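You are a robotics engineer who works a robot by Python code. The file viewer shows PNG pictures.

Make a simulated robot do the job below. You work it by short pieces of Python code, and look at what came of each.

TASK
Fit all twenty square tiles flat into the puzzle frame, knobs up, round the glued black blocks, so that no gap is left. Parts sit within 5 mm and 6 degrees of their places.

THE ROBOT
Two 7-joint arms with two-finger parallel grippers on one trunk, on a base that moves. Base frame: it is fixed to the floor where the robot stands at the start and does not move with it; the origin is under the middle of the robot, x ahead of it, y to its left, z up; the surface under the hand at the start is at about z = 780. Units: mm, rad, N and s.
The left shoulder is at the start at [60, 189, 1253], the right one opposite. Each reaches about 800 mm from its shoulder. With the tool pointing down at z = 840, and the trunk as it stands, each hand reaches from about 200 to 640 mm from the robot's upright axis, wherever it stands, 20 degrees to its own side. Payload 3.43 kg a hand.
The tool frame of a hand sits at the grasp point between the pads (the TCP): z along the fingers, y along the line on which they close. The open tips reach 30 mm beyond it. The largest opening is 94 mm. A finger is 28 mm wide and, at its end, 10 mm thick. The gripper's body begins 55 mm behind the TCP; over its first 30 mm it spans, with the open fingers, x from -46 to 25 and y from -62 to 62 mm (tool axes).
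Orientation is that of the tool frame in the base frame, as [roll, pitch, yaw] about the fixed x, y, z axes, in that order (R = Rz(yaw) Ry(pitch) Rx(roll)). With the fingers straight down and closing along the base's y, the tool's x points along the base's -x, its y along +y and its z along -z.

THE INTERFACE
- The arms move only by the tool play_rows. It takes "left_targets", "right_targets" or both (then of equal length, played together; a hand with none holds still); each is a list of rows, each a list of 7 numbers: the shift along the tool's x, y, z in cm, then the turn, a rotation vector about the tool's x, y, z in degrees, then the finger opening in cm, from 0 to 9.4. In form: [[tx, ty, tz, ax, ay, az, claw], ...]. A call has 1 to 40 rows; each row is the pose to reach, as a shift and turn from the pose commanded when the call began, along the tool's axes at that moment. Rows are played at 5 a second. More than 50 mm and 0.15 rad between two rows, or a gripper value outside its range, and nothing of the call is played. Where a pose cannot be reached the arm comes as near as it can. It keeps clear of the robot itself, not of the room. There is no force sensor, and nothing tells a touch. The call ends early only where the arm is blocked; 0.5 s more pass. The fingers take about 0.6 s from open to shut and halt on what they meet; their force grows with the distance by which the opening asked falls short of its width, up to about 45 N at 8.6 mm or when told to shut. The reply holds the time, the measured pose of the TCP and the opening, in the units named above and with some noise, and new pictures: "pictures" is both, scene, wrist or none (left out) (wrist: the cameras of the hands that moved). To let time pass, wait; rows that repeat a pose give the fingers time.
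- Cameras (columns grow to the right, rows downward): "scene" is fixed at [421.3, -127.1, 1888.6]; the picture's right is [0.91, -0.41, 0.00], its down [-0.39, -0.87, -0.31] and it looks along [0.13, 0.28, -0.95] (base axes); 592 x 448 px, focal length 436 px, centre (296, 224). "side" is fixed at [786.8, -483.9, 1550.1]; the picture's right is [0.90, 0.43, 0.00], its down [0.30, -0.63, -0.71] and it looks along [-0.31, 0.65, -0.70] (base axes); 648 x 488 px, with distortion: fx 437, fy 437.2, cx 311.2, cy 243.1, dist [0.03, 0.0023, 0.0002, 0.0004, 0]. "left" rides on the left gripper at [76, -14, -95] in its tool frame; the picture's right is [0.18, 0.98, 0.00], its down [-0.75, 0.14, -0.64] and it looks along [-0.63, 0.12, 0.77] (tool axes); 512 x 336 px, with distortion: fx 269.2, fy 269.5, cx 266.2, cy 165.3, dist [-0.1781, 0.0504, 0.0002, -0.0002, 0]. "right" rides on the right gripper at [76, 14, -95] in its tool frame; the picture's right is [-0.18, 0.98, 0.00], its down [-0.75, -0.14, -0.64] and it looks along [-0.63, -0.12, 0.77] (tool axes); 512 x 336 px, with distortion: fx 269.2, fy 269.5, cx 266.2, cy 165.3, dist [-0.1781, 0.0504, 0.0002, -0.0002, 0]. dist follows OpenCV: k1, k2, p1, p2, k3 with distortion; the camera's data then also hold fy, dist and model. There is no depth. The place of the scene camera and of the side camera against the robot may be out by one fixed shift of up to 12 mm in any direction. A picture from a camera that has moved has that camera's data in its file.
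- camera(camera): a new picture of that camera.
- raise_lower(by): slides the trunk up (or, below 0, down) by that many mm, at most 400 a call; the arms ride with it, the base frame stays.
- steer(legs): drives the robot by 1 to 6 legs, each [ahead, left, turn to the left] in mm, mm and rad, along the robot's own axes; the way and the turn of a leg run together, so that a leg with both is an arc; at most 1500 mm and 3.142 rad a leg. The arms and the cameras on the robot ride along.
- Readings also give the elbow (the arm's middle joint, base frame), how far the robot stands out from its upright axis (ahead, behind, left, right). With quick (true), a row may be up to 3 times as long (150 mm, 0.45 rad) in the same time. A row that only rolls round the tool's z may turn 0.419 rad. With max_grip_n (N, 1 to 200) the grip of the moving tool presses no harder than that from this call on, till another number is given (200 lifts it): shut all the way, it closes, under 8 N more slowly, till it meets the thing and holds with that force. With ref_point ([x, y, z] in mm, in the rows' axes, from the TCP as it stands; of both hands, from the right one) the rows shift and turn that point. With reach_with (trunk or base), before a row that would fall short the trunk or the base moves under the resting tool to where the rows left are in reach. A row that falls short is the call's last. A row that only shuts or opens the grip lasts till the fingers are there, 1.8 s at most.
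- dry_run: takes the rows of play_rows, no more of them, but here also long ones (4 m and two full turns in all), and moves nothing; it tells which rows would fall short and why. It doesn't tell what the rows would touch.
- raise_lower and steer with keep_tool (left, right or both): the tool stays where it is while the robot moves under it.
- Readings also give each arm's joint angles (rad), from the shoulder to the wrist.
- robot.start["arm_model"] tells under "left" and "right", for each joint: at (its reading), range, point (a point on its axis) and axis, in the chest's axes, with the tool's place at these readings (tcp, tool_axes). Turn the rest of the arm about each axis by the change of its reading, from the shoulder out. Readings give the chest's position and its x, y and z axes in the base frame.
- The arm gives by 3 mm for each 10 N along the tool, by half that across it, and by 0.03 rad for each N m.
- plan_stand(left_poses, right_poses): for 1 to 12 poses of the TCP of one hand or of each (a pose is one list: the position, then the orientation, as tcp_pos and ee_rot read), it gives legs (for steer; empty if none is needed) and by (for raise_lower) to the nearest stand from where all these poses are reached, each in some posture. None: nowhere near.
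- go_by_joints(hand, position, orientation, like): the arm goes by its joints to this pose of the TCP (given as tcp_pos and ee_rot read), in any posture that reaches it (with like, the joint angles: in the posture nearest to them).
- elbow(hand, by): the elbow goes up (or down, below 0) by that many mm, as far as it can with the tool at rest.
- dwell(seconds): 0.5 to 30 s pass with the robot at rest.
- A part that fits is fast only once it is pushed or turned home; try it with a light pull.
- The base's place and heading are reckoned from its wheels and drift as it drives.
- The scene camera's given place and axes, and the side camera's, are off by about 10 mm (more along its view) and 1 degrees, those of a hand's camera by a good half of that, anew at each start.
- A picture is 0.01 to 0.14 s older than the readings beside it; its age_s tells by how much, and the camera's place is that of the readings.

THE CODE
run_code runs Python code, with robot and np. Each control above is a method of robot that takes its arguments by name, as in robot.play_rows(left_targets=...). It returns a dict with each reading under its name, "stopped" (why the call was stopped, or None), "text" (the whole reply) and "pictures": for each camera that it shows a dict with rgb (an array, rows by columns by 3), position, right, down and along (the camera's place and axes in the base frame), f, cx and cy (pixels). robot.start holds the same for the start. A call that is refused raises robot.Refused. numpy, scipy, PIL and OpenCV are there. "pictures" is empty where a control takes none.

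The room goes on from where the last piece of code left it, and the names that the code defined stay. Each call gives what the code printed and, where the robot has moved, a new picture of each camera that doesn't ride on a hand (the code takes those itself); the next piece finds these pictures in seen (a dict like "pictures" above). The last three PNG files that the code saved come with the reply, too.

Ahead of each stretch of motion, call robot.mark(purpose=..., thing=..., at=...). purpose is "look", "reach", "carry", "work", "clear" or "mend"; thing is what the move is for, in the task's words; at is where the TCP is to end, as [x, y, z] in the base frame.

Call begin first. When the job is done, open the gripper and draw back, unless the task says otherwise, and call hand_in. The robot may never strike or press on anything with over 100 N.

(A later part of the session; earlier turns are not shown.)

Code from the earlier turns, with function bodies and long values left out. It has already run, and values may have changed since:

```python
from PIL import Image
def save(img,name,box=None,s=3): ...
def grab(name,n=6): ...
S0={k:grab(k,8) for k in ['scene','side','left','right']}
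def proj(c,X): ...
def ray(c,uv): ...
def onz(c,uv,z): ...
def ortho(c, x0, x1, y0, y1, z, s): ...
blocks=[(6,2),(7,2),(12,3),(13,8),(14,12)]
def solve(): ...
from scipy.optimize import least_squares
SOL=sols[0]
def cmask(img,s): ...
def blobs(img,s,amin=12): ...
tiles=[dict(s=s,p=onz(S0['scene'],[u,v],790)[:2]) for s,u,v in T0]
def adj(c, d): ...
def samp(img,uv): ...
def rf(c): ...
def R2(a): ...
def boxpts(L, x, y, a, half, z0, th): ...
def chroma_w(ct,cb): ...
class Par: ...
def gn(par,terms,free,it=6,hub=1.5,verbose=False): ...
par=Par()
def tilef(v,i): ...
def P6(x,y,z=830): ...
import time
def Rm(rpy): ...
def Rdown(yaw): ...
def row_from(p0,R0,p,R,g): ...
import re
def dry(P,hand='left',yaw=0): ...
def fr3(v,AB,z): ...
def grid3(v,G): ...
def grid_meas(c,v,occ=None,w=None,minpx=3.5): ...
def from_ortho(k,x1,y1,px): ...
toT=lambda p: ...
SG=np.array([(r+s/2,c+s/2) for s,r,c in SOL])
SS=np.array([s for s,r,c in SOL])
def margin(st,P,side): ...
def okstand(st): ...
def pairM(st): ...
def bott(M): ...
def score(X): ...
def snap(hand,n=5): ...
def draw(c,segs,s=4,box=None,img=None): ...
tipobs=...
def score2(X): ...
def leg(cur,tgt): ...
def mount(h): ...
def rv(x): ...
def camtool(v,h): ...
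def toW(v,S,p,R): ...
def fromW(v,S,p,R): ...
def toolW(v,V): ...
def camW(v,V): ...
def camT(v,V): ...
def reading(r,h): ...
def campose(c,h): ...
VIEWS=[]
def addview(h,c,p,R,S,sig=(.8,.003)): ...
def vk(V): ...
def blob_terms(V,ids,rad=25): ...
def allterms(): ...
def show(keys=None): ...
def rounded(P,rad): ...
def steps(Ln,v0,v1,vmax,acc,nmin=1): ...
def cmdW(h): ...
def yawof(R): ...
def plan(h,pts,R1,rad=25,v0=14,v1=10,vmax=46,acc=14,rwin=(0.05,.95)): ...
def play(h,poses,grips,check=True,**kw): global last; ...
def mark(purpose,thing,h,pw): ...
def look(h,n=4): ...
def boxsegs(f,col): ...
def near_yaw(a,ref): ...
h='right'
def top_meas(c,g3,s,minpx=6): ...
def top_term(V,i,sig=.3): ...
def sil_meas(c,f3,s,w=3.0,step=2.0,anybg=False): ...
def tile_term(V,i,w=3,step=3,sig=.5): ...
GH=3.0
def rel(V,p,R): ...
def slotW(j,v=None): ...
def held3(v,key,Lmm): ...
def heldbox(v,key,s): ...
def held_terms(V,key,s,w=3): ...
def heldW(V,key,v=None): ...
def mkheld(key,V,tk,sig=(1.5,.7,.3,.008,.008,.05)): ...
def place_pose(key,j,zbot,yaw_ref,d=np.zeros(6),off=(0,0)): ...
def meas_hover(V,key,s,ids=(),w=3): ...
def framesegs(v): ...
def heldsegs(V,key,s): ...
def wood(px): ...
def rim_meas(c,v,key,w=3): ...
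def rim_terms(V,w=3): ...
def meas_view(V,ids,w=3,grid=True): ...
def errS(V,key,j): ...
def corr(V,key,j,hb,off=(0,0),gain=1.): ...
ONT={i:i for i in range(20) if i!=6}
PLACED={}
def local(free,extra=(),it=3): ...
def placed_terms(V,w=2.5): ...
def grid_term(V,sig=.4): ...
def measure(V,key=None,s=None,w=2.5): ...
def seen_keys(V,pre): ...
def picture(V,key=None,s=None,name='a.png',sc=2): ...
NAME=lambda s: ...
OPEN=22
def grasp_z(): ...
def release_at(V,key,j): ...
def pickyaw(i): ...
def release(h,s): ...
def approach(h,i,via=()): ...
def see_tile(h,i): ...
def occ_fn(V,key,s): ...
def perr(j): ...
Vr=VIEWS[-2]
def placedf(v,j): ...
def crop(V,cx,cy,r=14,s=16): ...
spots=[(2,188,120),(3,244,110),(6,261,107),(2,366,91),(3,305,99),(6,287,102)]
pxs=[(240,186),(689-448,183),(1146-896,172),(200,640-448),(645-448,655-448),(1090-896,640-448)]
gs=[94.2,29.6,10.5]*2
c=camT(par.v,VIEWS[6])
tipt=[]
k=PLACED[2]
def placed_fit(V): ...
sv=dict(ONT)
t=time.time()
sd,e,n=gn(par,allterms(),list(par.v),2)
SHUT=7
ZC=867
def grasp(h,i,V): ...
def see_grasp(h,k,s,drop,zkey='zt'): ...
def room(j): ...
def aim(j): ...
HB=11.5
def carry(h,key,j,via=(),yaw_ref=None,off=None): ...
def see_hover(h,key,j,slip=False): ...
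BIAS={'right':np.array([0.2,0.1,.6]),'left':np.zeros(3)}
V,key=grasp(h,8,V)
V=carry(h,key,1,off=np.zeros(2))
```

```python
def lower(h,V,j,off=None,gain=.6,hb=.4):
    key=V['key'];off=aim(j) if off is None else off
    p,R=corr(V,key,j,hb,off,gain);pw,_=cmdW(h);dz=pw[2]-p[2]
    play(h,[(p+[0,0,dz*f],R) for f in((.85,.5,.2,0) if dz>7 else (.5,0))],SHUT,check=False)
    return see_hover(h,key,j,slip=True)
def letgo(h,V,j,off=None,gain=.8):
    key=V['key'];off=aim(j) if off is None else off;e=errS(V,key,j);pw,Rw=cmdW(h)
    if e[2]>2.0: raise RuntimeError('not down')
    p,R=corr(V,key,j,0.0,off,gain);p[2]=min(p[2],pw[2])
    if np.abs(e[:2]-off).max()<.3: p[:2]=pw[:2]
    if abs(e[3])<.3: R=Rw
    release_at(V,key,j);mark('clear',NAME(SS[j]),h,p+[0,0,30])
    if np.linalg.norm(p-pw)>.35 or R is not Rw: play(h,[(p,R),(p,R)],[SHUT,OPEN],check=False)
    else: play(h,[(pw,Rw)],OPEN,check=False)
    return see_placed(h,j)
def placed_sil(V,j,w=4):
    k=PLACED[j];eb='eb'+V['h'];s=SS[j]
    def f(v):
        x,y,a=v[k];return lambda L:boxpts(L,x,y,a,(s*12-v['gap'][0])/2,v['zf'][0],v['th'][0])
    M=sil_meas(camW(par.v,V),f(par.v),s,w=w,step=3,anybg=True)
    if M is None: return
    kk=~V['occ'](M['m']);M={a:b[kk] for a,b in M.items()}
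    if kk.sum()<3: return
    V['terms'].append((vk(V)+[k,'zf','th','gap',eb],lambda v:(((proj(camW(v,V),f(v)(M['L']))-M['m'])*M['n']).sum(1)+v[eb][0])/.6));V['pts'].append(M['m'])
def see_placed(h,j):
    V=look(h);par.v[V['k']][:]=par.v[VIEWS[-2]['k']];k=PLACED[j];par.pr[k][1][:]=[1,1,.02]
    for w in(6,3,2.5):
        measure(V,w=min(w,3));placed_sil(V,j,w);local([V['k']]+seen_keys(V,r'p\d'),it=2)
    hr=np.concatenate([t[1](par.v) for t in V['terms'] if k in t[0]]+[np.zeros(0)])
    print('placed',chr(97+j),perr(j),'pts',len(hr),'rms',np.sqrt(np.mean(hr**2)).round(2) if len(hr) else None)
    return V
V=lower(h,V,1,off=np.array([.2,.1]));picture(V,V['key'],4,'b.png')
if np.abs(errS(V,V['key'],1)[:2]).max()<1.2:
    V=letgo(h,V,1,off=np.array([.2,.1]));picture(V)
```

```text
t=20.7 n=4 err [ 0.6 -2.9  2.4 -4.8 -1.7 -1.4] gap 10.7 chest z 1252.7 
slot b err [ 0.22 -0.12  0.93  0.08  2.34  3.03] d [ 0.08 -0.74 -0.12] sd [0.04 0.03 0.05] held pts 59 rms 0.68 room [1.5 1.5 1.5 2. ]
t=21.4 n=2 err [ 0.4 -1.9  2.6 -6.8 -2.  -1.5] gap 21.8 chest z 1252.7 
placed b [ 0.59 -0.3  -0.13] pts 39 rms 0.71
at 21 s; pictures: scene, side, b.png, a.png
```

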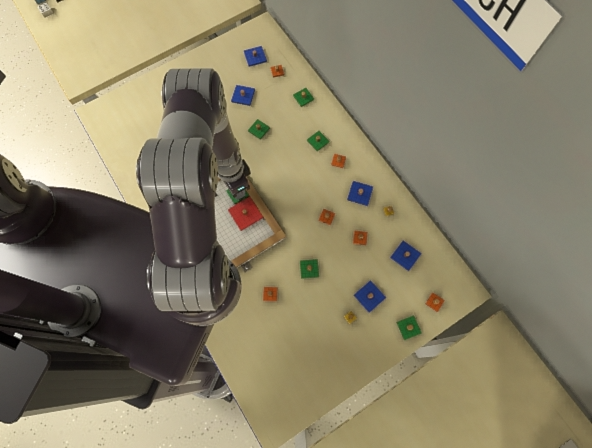

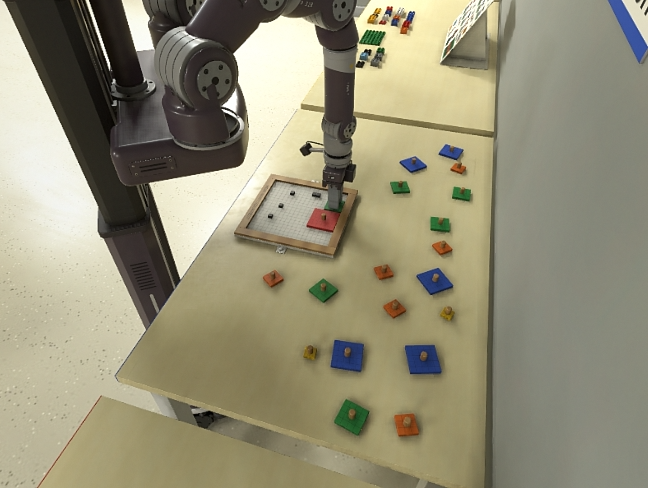

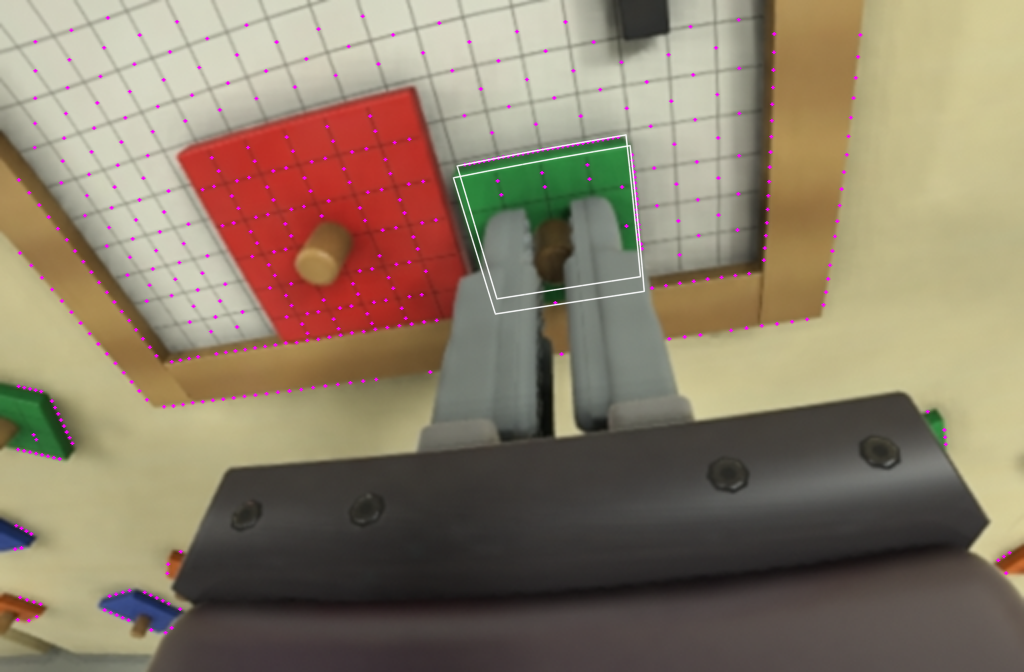

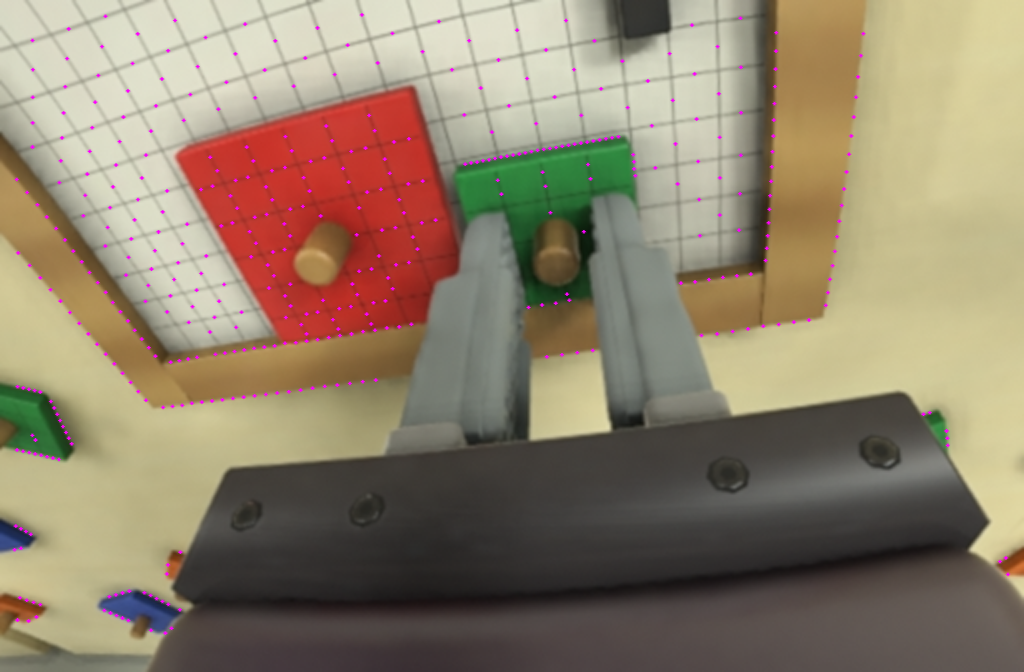

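```python
def regrip(h,j):
    k=PLACED[j];x,y,a=par.v[k];pw,Rw=cmdW(h);z=par.v['zf'][0]+par.v['th'][0]+GH+30+.3
    p=np.array([x,y,z])-BIAS[h]*[1,1,.5];R=Rdown(near_yaw(a,yawof(Rw)))
    mark('mend',NAME(SS[j]),h,p)
    P=plan(h,[[pw[0],pw[1],z+32],[p[0],p[1],z+32],p],R,rad=[(14,20),(20,14)],v0=12,v1=6,acc=8,rwin=(.2,.8))
    play(h,P+[P[-1]],[OPEN]*len(P)+[SHUT])
    return see_grasp(h,k,SS[j],lambda:PLACED.pop(j),'zf')
V,key=regrip(h,2);V['key']=key;print(errS(V,key,2).round(2))
off=np.array([.3,-.1]);p,R=corr(V,key,2,.8,off,1.);pw,Rw=cmdW(h);mark('mend',NAME(6),h,p)
play(h,[((pw+p)/2+[0,0,.5],R),(p,R)],SHUT)
V=see_hover(h,key,2,slip=True);picture(V,V['key'],6)
```

```text
t=24.2 n=8 err [ 0.6 -3.1  4.3 -2.8 -1.4 -2.8] gap 10.5 chest z 1252.3 
held [ 0.064 -0.066 33.552 -0.006  0.    -0.002] sd [0.054 0.039 0.113 0.003 0.003 0.002] d [ 0.2  -0.69  0.77] pts 147 e 0.29
[ 0.22 -4.95  0.21 -0.45  0.42 -6.96]
t=25.0 n=2 err [ 0.7 -1.   3.3 -3.  -0.4 -0.6] gap 10.5 chest z 1252.3 
slot c err [ 0.64 -0.31  1.18  0.03  3.97 -4.47] d [ 0.71 -0.68  0.97] sd [0.03 0.03 0.04] held pts 142 rms 0.25 room [1.5  1.5  1.01 1.5 ]
at 25 s; pictures: scene, side, a.png
```

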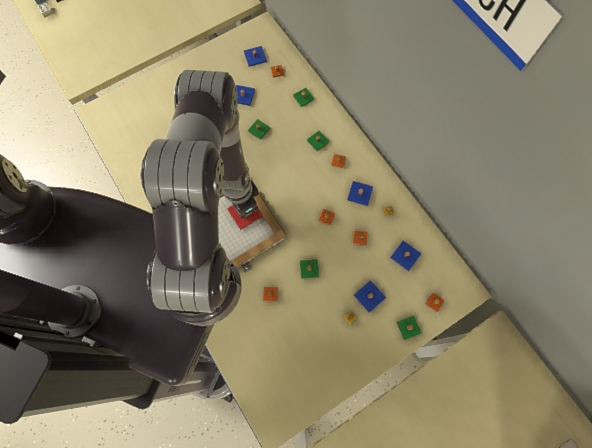

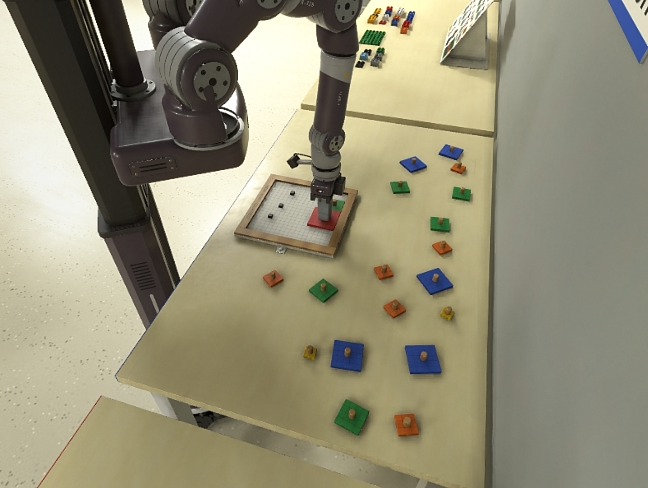

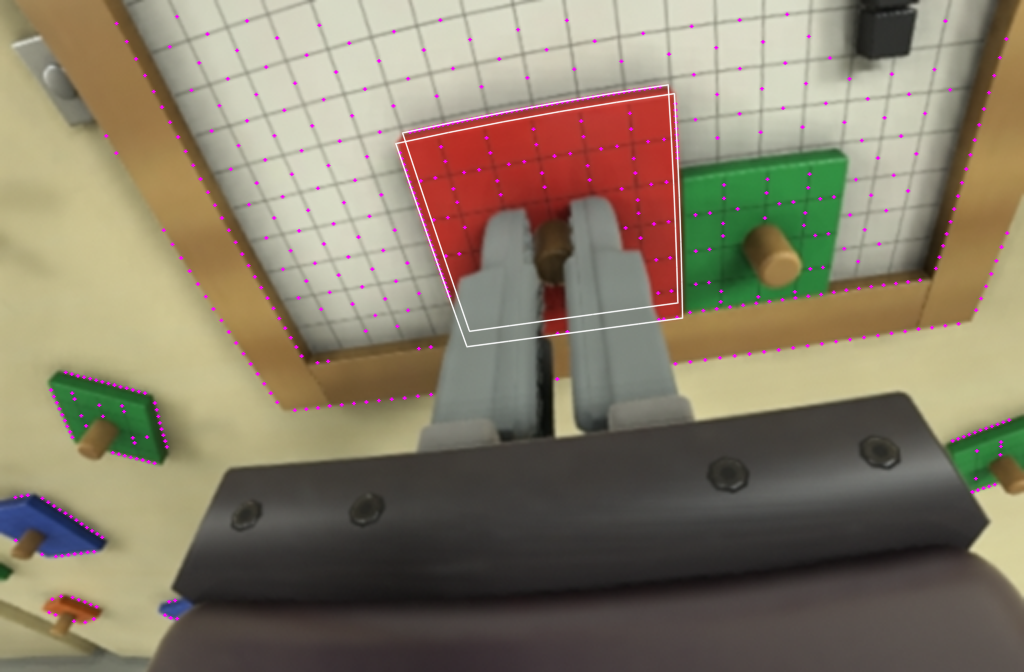

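```python
V=letgo(h,V,2,off=np.array([.4,-.2]))
def glob(it=2):
    global sd
    t=time.time();sd,e,n=gn(par,allterms(),list(par.v),it);print('global',round(e,3),n,round(time.time()-t));show(['right','left','zt','zf','zr','th','gap','fr','SA']+(['SB'] if 'SB' in par.v else []))
    print({chr(97+j):perr(j).tolist() for j in PLACED})
glob()
BIAS['right']=np.array([.2,-.4,.5])
V=approach(h,11);V,key=grasp(h,11,V);picture(V,key,3,'b.png')
V=carry(h,key,0);picture(V,key,3)
```

```text
t=25.6 n=2 err [ 2.4 -3.3  2.8 -3.3  1.6 -0.6] gap 22.0 chest z 1252.3 
placed c [ 0.82 -0.74  0.01] pts 105 rms 0.28
global 0.282 9501 3
right [-4.3792  2.8738 -2.7372  0.0009 -0.0104 -0.0042] [0.215 0.282 0.272 0.001 0.001 0.001]
left [-1.6497 -2.7756 -3.2744  0.0032 -0.0057 -0.0012] [0.509 0.54  0.856 0.002 0.002 0.002]
zt [777.9385] [0.727]
zf [786.3093] [0.712]
zr [792.5173] [0.719]
th [7.9303] [0.037]
gap [1.4115] [0.046]
fr [379.511  299.849    0.1468] [0.511 0.51  0.002]
SA [ 4.9051 -9.9842  0.6967 -0.0023  0.0012 -0.0331] [0.588 0.545 0.693 0.001 0.001 0.002]
{'b': [0.45, -0.43, -0.19], 'c': [0.81, -0.74, 0.0]}
t=27.9 n=9 err [ 1.1 -4.1  0.6 -4.9 -4.2  0.8] gap 22.0 chest z 1255.1 
tile 11 shift [ 0.13 -0.19 -0.01] d [-0.01 -2.57 -1.98] pts 52 e 0.32
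t=30.1 n=4 err [ 0.4 -4.2  0.5 -5.6 -0.6  0.8] gap 10.6 chest z 1255.2 
held [ 0.179 -0.088 33.464 -0.003 -0.001 -0.008] sd [0.149 0.124 0.299 0.005 0.005 0.008] d [ 1.09 -2.63 -1.5 ] pts 37 e 0.43
t=33.2 n=12 err [ 0.3 -3.   0.6  2.6 -6.1  0.6] gap 10.6 chest z 1251.9 
slot a err [-1.23 -0.96  8.48  0.07 -3.51 -3.79] d [-1.03 -1.39 -2.52] sd [0.04 0.04 0.06] held pts 24 rms 0.21 room [1.5  1.5  1.5  1.87]
at 33 s; pictures: scene, side, b.png, a.png
```

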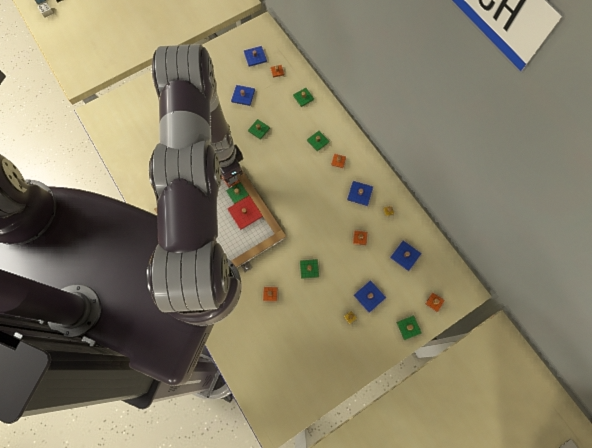

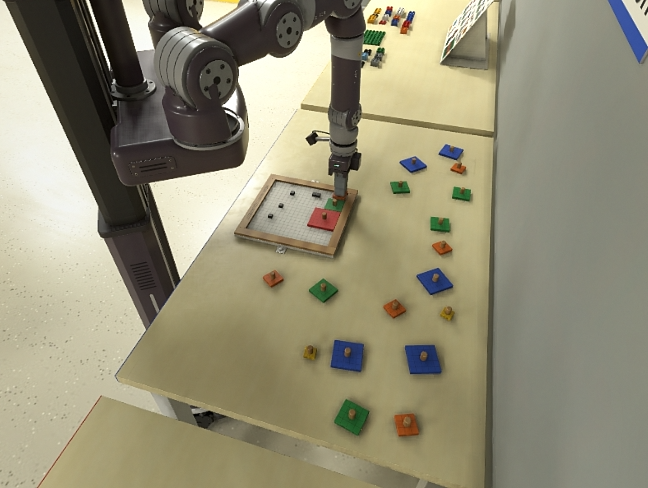

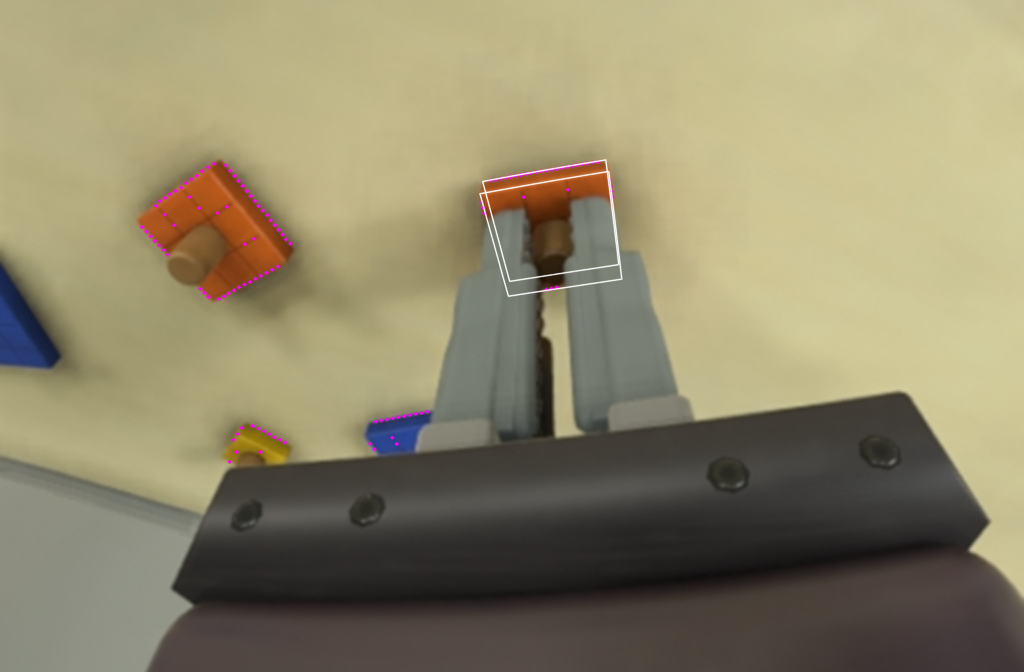

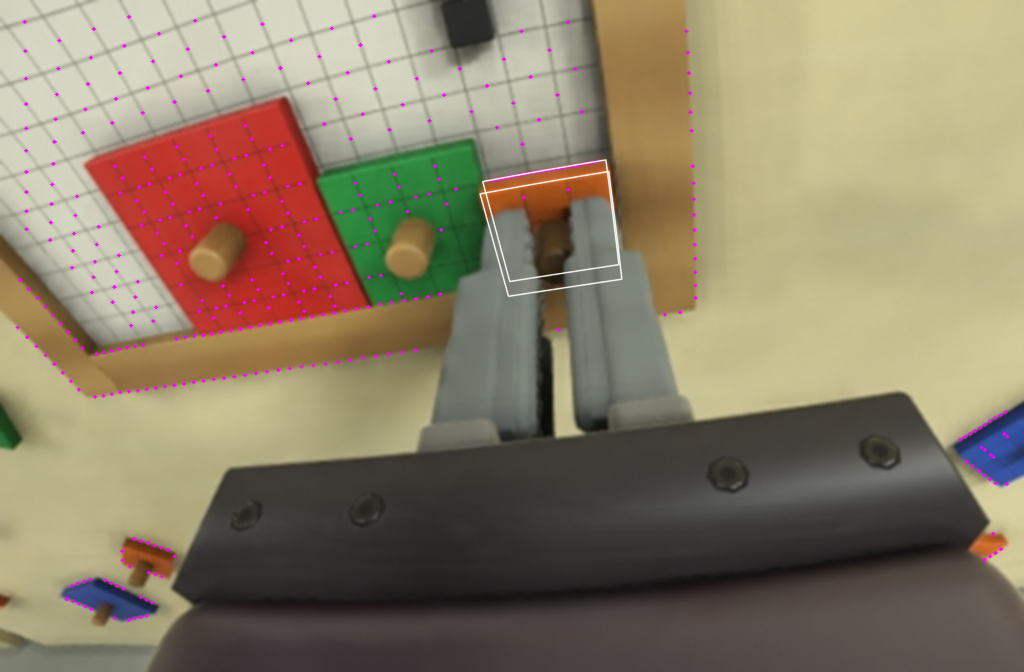

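```python
HB=13.5
def centre(h,V,j,hb=9.8,gain=.8,off=None):
    key=V['key'];off=aim(j) if off is None else off;p,R=corr(V,key,j,hb,off,gain);pw,_=cmdW(h)
    play(h,[((p+pw)/2,R),(p,R)],SHUT,check=False);return see_hover(h,key,j)
def slack(V,j):
    e=errS(V,V['key'],j);L=room(j);t=abs(np.radians(e[3]))*SS[j]*6
    return min(L[0]-e[0],L[1]+e[0],L[2]-e[1],L[3]+e[1])-t
V=centre(h,V,0,hb=9.0);print(slack(V,0))
if slack(V,0)>.7:
    V=lower(h,V,0);picture(V,V['key'],3)
```

```text
t=33.7 n=2 err [-0.4 -3.1 -0.1  2.6 -6.1  1.6] gap 10.6 chest z 1251.9 
slot a err [-0.75 -0.61  8.65  0.1  -3.93 -3.52] d [-1.51 -1.73 -2.87] sd [0.04 0.04 0.06] held pts 24 rms 0.2 room [1.5  1.5  1.5  1.85]
0.7213635565135494
t=34.7 n=4 err [-0.6 -4.   0.3  0.6 -6.4  2.6] gap 10.6 chest z 1251.9 
slot a err [ 0.75 -0.05  1.83 -0.1  -4.29 -3.23] d [-0.59 -1.28 -1.48] sd [0.04 0.04 0.06] held pts 24 rms 0.1 room [1.5  1.5  1.5  1.84]
at 35 s; pictures: scene, side, a.png
```

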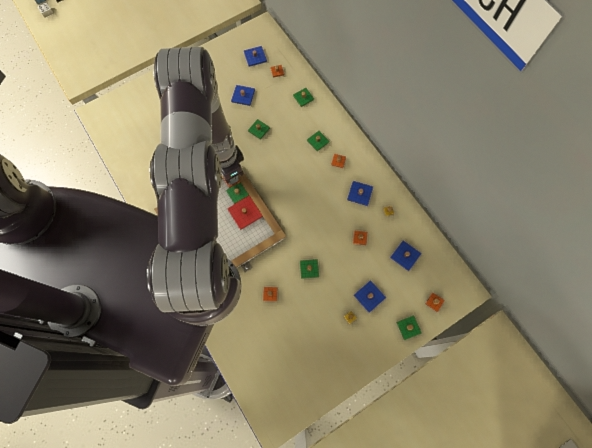

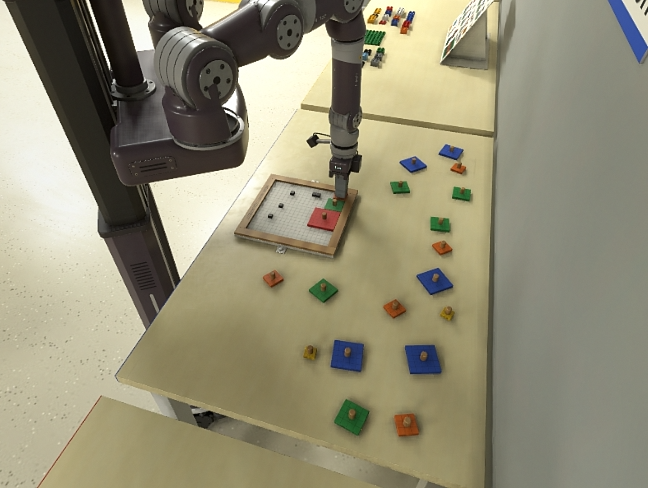

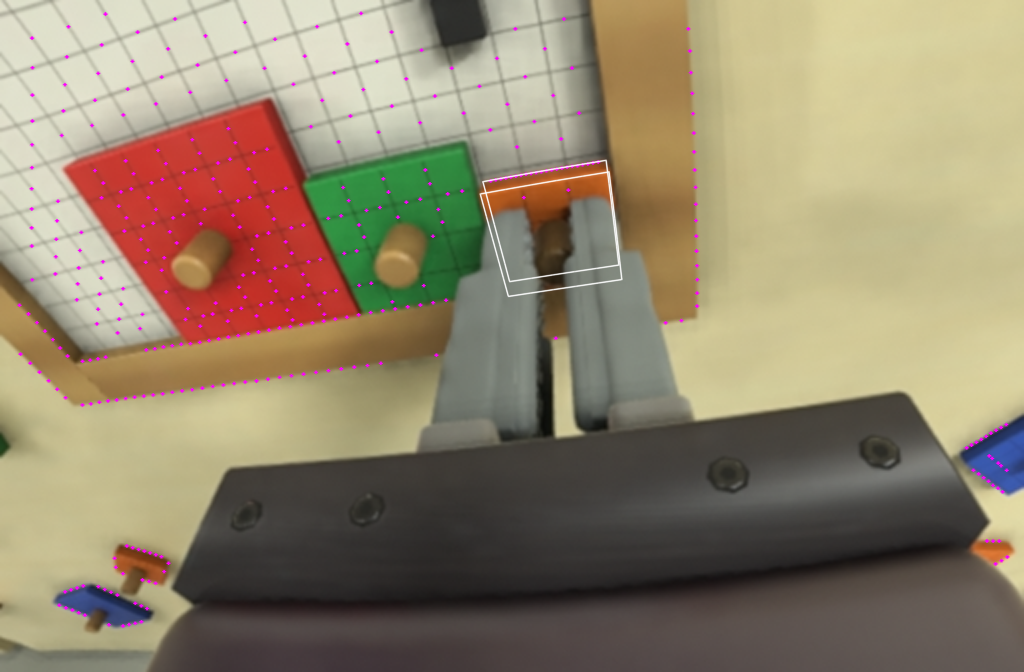

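```python
def letgo(h,V,j,off=None,gain=.6):
    key=V['key'];off=aim(j) if off is None else off;e=errS(V,key,j);pw,Rw=cmdW(h)
    if e[2]>2.6: raise RuntimeError('not down')
    p,R=corr(V,key,j,0.1,off,gain);p[2]=min(p[2],pw[2])
    if np.abs(e[:2]-off).max()<.3: p[:2]=pw[:2]
    if abs(e[3])<.4: R=Rw
    release_at(V,key,j);mark('clear',NAME(SS[j]),h,p+[0,0,30])
    if np.linalg.norm(p-pw)>.5 or R is not Rw: play(h,[(p,R),(p,R)],[SHUT,OPEN],check=False)
    else: play(h,[(pw,Rw)],OPEN,check=False)
    return see_placed(h,j)
def carry(h,key,j,via=(),yaw_ref=None,off=None):
    s=SS[j];off=aim(j) if off is None else off
    p,R=place_pose(key,j,par.v['zf'][0]+HB,par.v['fr'][2] if yaw_ref is None else yaw_ref,off=off);R=Rdown(yawof(R));pw,_=cmdW(h)
    q=par.v[key];c=slotW(j);p[:2]=c[:2]+R2(par.v['fr'][2])@off-(R@q[:3])[:2];p-=BIAS[h]
    mark('carry',NAME(s),h,p-[0,0,HB]);zc=ZC+8
    pts=[[pw[0],pw[1],zc]]+[[*q,zc] for q in via]+[[p[0],p[1],zc],p+[0,0,9]]
    P=plan(h,pts,R,rad=[(24,45)]+[80]*len(via)+[(45,12)],v0=12,v1=9,acc=12,rwin=(.15,.88))
    play(h,P+[(p+[0,0,3.5],R),(p,R)],SHUT);return see_hover(h,key,j)
V=letgo(h,V,0,off=np.array([.3,.1]))
BIAS['right']=np.array([-.2,-.8,-.5])
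V=approach(h,12);V,key=grasp(h,12,V)
V=carry(h,key,4);picture(V,key,3)
```

```text
t=35.4 n=2 err [ 0.6 -2.6  1.8  0.6 -6.4  2.6] gap 21.6 chest z 1251.9 
placed a [ 0.43  0.26 -0.34] pts 23 rms 0.14
t=38.8 n=13 err [-0.1 -2.4  0.9 -5.6 -7.4  2.7] gap 21.6 chest z 1252.8 
tile 12 shift [ 0.31 -0.28  0.  ] d [ 0.93  0.28 -1.32] pts 54 e 0.3
t=40.7 n=4 err [ 1.  -2.3  0.8 -6.4 -6.9  0.5] gap 10.9 chest z 1252.8 
held [ 0.078 -0.031 32.977 -0.002  0.005  0.007] sd [0.102 0.127 0.16  0.005 0.004 0.008] d [ 0.68  0.25 -1.33] pts 36 e 0.37
t=44.2 n=16 err [ 0.1 -2.8 -1.6 -2.8 -5.   1. ] gap 10.9 chest z 1252.3 
slot e err [ 0.53 -1.11  9.99  0.23  2.65  1.58] d [ 0.19 -1.53 -4.03] sd [0.05 0.04 0.06] held pts 21 rms 0.38 room [1.82 1.5  1.5  1.79]
at 44 s; pictures: scene, side, a.png
```

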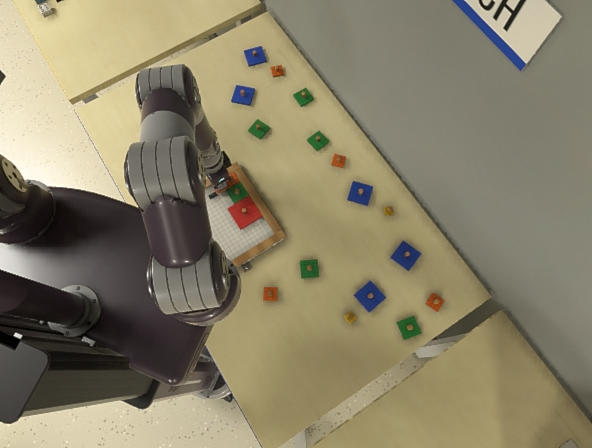

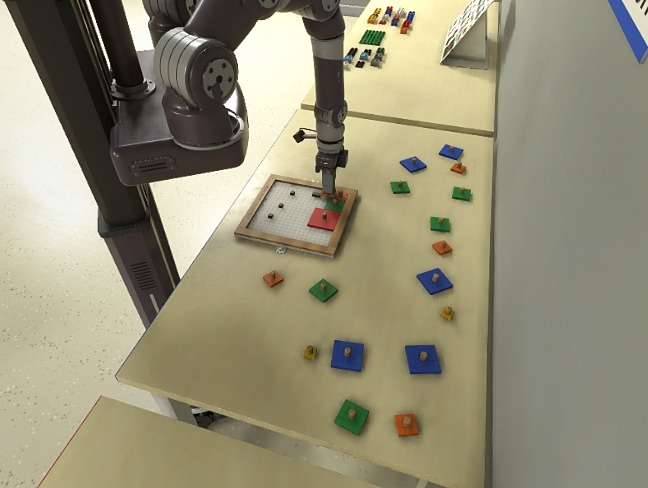

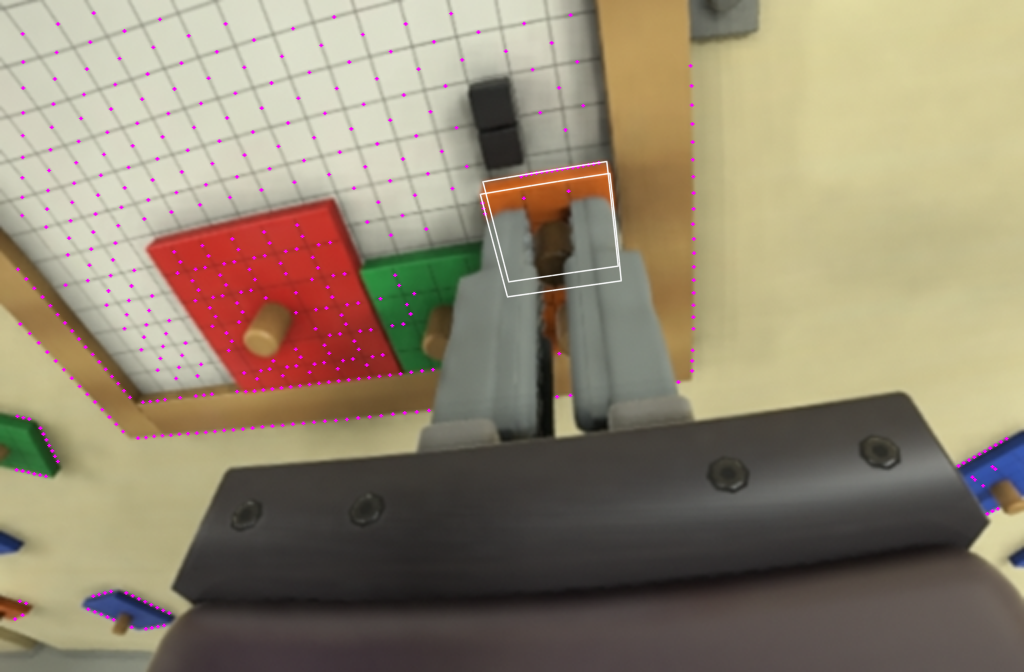

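```python
def insert(h,V,j):
    for it in range(4):
        if slack(V,j)>.8 or (it>=2 and slack(V,j)>.5): break
        V=centre(h,V,j,hb=9.6,gain=.85)
    else:
        if slack(V,j)<.4: raise RuntimeError('cannot centre')
    V=lower(h,V,j,gain=.5,hb=.2);e=errS(V,V['key'],j)
    if e[2]>2.6 or np.abs(e[4:]).max()>30: picture(V,V['key'],SS[j]);raise RuntimeError('not down')
    if np.abs(e[:2]-aim(j)).max()>.9:
        p,R=corr(V,V['key'],j,min(e[2],.7),aim(j),.8);play(h,[(p,R)],SHUT,check=False);V=see_hover(h,V['key'],j,slip=True)
    return letgo(h,V,j)
V=insert(h,V,4);picture(V,name='b.png')
BIAS['right']=np.array([-.2,-1.,-1.5])
V=approach(h,14);V,key=grasp(h,14,V)
V=carry(h,key,5);picture(V,key,4)
```

```text
t=45.1 n=2 err [-0.1 -3.3 -1.9 -2.6 -6.   3.4] gap 10.9 chest z 1252.3 
slot e err [-0.11 -0.45  9.35  0.26  2.33  1.11] d [-0.13 -1.73 -4.29] sd [0.05 0.04 0.06] held pts 20 rms 0.26 room [1.82 1.5  1.5  1.79]
t=46.4 n=4 err [ 0.7 -3.2 -2.8 -4.  -4.2 -4.3] gap 10.9 chest z 1252.3 
slot e err [ 0.35  0.32  0.93 -0.14  3.05  3.93] d [-0.   -0.99 -3.72] sd [0.04 0.04 0.06] held pts 21 rms 0.25 room [1.82 1.5  1.5  1.79]
t=47.1 n=2 err [ 1.8 -1.8 -1.8 -4.  -4.2 -4.3] gap 21.9 chest z 1252.3 
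placed e [-0.61  0.52  0.27] pts 18 rms 1.17
t=50.0 n=12 err [-0.1 -2.3  0.4 -3.3 -3.8  2.7] gap 21.9 chest z 1252.9 
tile 14 shift [ 0.69 -0.06 -0.  ] d [ 0.89  0.09 -2.42] pts 82 e 0.34
t=51.8 n=4 err [ 0.5 -3.4  1.7 -3.8 -1.5 -0.2] gap 10.7 chest z 1252.9 
held [ 0.443 -0.072 32.998 -0.     0.004 -0.004] sd [0.105 0.058 0.214 0.004 0.005 0.003] d [ 0.54 -1.22 -2.31] pts 83 e 0.29
t=54.9 n=13 err [  1.2  -3.   -1.4  -3.  -10.1  -2.6] gap 10.7 chest z 1249.8 
slot f err [ 0.96 -0.1  12.73 -0.28 -2.49  3.61] d [ 0.31 -0.88 -2.3 ] sd [0.04 0.04 0.05] held pts 45 rms 0.32 room [1.83 1.5  1.69 2.  ]
at 55 s; pictures: scene, side, b.png, a.png
```

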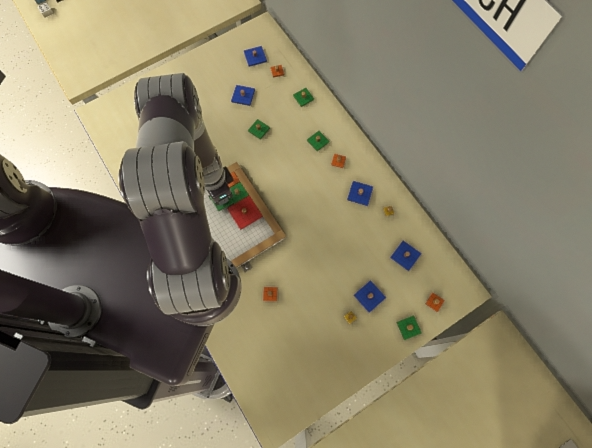

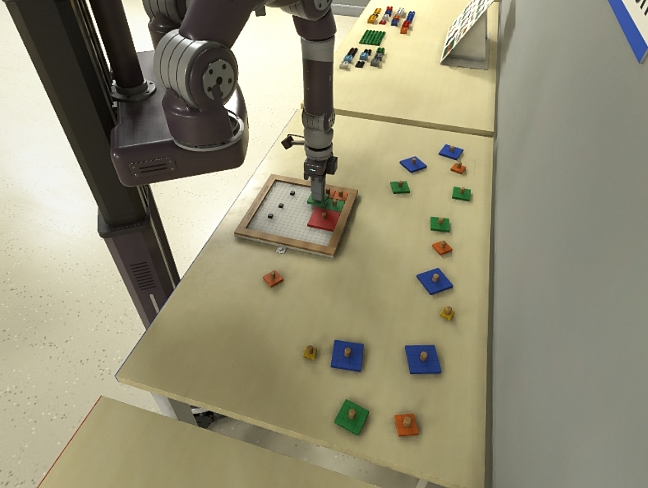

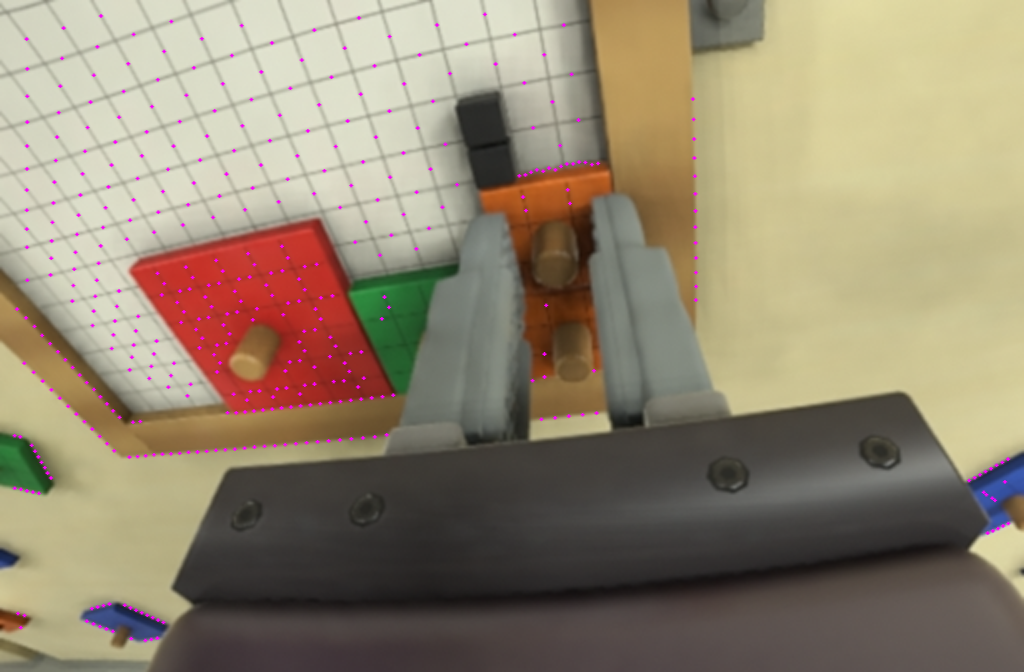

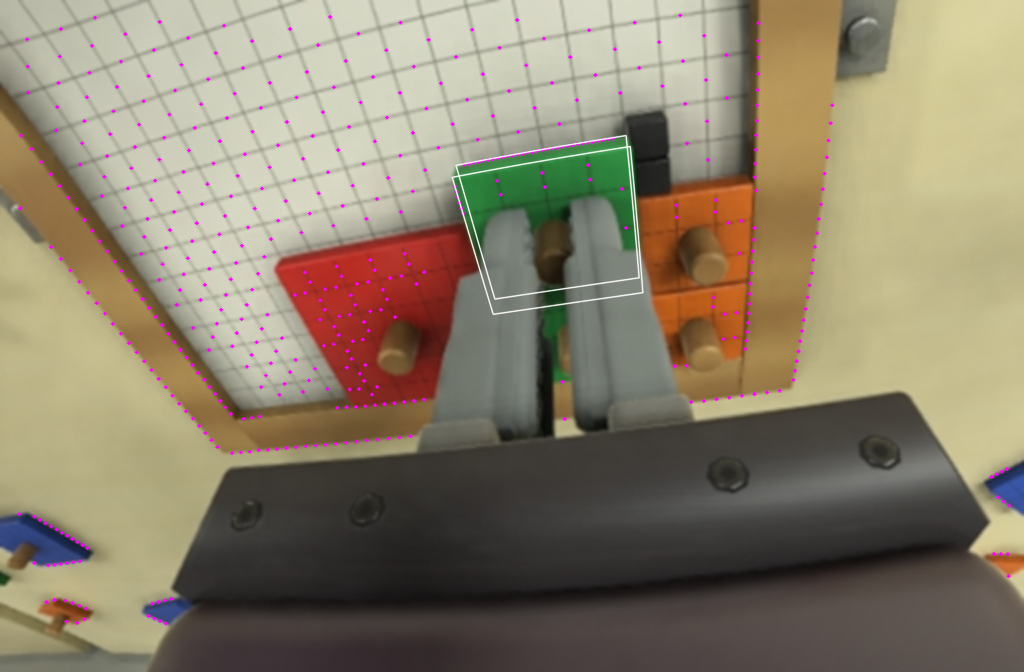

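```python
for W_ in VIEWS: W_['terms']=[t for t in W_['terms'] if not(any(re.match(r'p\d',k) for k in t[0]) and 'gap' in t[0])]
def see_placed(h,j):
    V=look(h);par.v[V['k']][:]=par.v[VIEWS[-2]['k']];k=PLACED[j];par.pr[k][1][:]=[.5,.5,.012]
    for w in(3,2.5,2.5):
        measure(V,w=w);local([V['k']]+seen_keys(V,r'p\d'),it=2)
    hr=np.concatenate([t[1](par.v) for t in V['terms'] if k in t[0]]+[np.zeros(0)])
    print('placed',chr(97+j),perr(j),'pts',len(hr),'rms',np.sqrt(np.mean(hr**2)).round(2) if len(hr) else None)
    return V
glob()
Vb=VIEWS[-4];segs=[]
for r_,c_ in blocks[:2]:
    x,y,z=grid3(par.v,np.array([[r_+.5,c_+.5]]))[0];segs+=boxsegs(lambda L:boxpts(L,x,y,par.v['fr'][2],5.25,z,8),(255,255,0))
for j in PLACED: segs+=boxsegs(placedf(par.v,j),(255,255,255))[1:]
Image.fromarray(draw(camW(par.v,Vb),segs,8,(200,30,330,130))).save('b.png')
print(errS(V,V['key'],5).round(2),room(5),slack(V,5))
```

```text
global 0.264 14282 7
right [-4.3742  2.6371 -2.8983  0.0002 -0.0108 -0.003 ] [0.16  0.222 0.235 0.001 0.001 0.001]
left [-1.6348 -2.8373 -3.6102  0.0028 -0.0059 -0.0006] [0.501 0.532 0.843 0.002 0.002 0.002]
zt [778.7424] [0.708]
zf [787.112] [0.699]
zr [793.441] [0.7]
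th [7.9634] [0.027]
gap [1.3634] [0.04]
fr [379.592  299.8661   0.1464] [0.375 0.4   0.002]
SA [  5.3174 -10.6285   0.2388  -0.0037  -0.0002  -0.0319] [0.435 0.404 0.682 0.001 0.001 0.002]
{'b': [0.38, -0.4, -0.17], 'c': [0.76, -0.81, 0.01], 'a': [0.27, 0.21, -0.05], 'e': [-0.03, 0.36, -0.11]}
[ 0.95 -0.12 12.81 -0.29 -2.07  3.79] [1.80879057 1.5        1.84848083 2.        ] 0.7400469833790633
at 55 s; pictures: b.png
```

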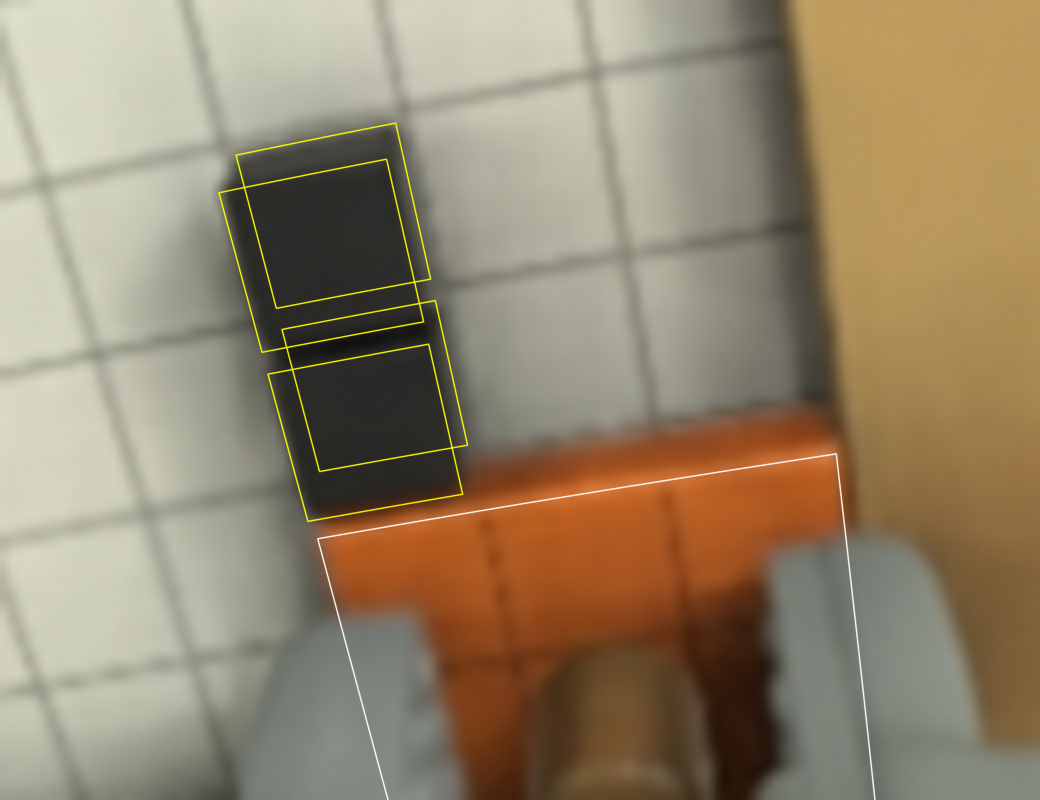

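```python
OWN=-np.ones((20,20),int)
for j,(s,r_,c_) in enumerate(SOL): OWN[1+r_:1+r_+s,1+c_:1+c_+s]=j
def room(j,free=1.5):
    s,r,c=SOL[j];L=[];E={jj:perr(jj) for jj in PLACED}
    for side in range(4):
        lim=[]
        for t in range(s):
            rr,cc=[(r-1,c+t),(r+s,c+t),(r+t,c-1),(r+t,c+s)][side];jj=OWN[rr+1,cc+1]
            if jj<0: lim.append(1.5)
            elif jj not in E: lim.append(free)
            else:
                e=E[jj];th=np.radians(e[2]);A,B=(SG[jj]-[rr+.5,cc+.5])*12
                d=e[0]-th*B if side<2 else e[1]+th*A;lim.append(1.5+(d if side%2==0 else -d))
        L.append(min(lim))
    return np.array(L)
def slack(V,j):
    e=errS(V,V['key'],j);L=room(j,2.3);t=abs(np.radians(e[3]))*SS[j]*6
    return min(L[0]-e[0],L[1]+e[0],L[2]-e[1],L[3]+e[1])-t
V=insert(h,V,5);picture(V,name='b.png')
V=approach(h,18);picture(V,name='c.png');V,key=grasp(h,18,V)
Image.fromarray(draw(camT(par.v,V),boxsegs(heldbox(par.v,key,2),(255,255,255))+[(p,(255,0,255)) for p in V['pts']],10,(230,70,320,160))).save('a.png')
```

```text
t=55.8 n=2 err [-0.3 -2.5 -0.3 -3.2 -6.3 -1. ] gap 10.7 chest z 1249.8 
slot f err [-0.93  0.04  9.09  0.08  3.26  4.59] d [-0.65 -0.34 -1.37] sd [0.04 0.04 0.05] held pts 48 rms 0.61 room [1.83 1.5  1.5  1.5 ]
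t=57.1 n=4 err [ 1.  -3.1 -0.1 -3.2 -6.3 -0.3] gap 10.7 chest z 1249.8 
slot f err [ 0.5  -0.23  0.88 -0.05  3.29 10.96] d [ 0.17 -0.49 -0.76] sd [0.04 0.04 0.05] held pts 49 rms 0.37 room [1.83 1.5  1.5  1.5 ]
t=58.5 n=2 err [ 0.  -3.4 -0.9 -5.2 -6.6 -2.3] gap 21.9 chest z 1249.8 
placed f [ 0.46 -0.01  0.14] pts 6 rms 0.18
t=62.9 n=15 err [ 0.2 -4.1  0.7 -5.2 -0.7 -2.4] gap 21.9 chest z 1250.2 
tile 18 shift [-0.13 -1.36 -0.01] d [-0.24 -1.23 -2.06] pts 31 e 0.28
t=64.7 n=4 err [ 0.2 -3.4  0.6 -8.1 -5.6  1.7] gap 10.7 chest z 1250.2 
held [-0.552  0.    33.425 -0.004  0.001  0.008] sd [0.161 0.25  0.268 0.005 0.005 0.018] d [-0.29 -0.98 -1.62] pts 16 e 0.28
at 65 s; pictures: scene, side, b.png, c.png, a.png
```

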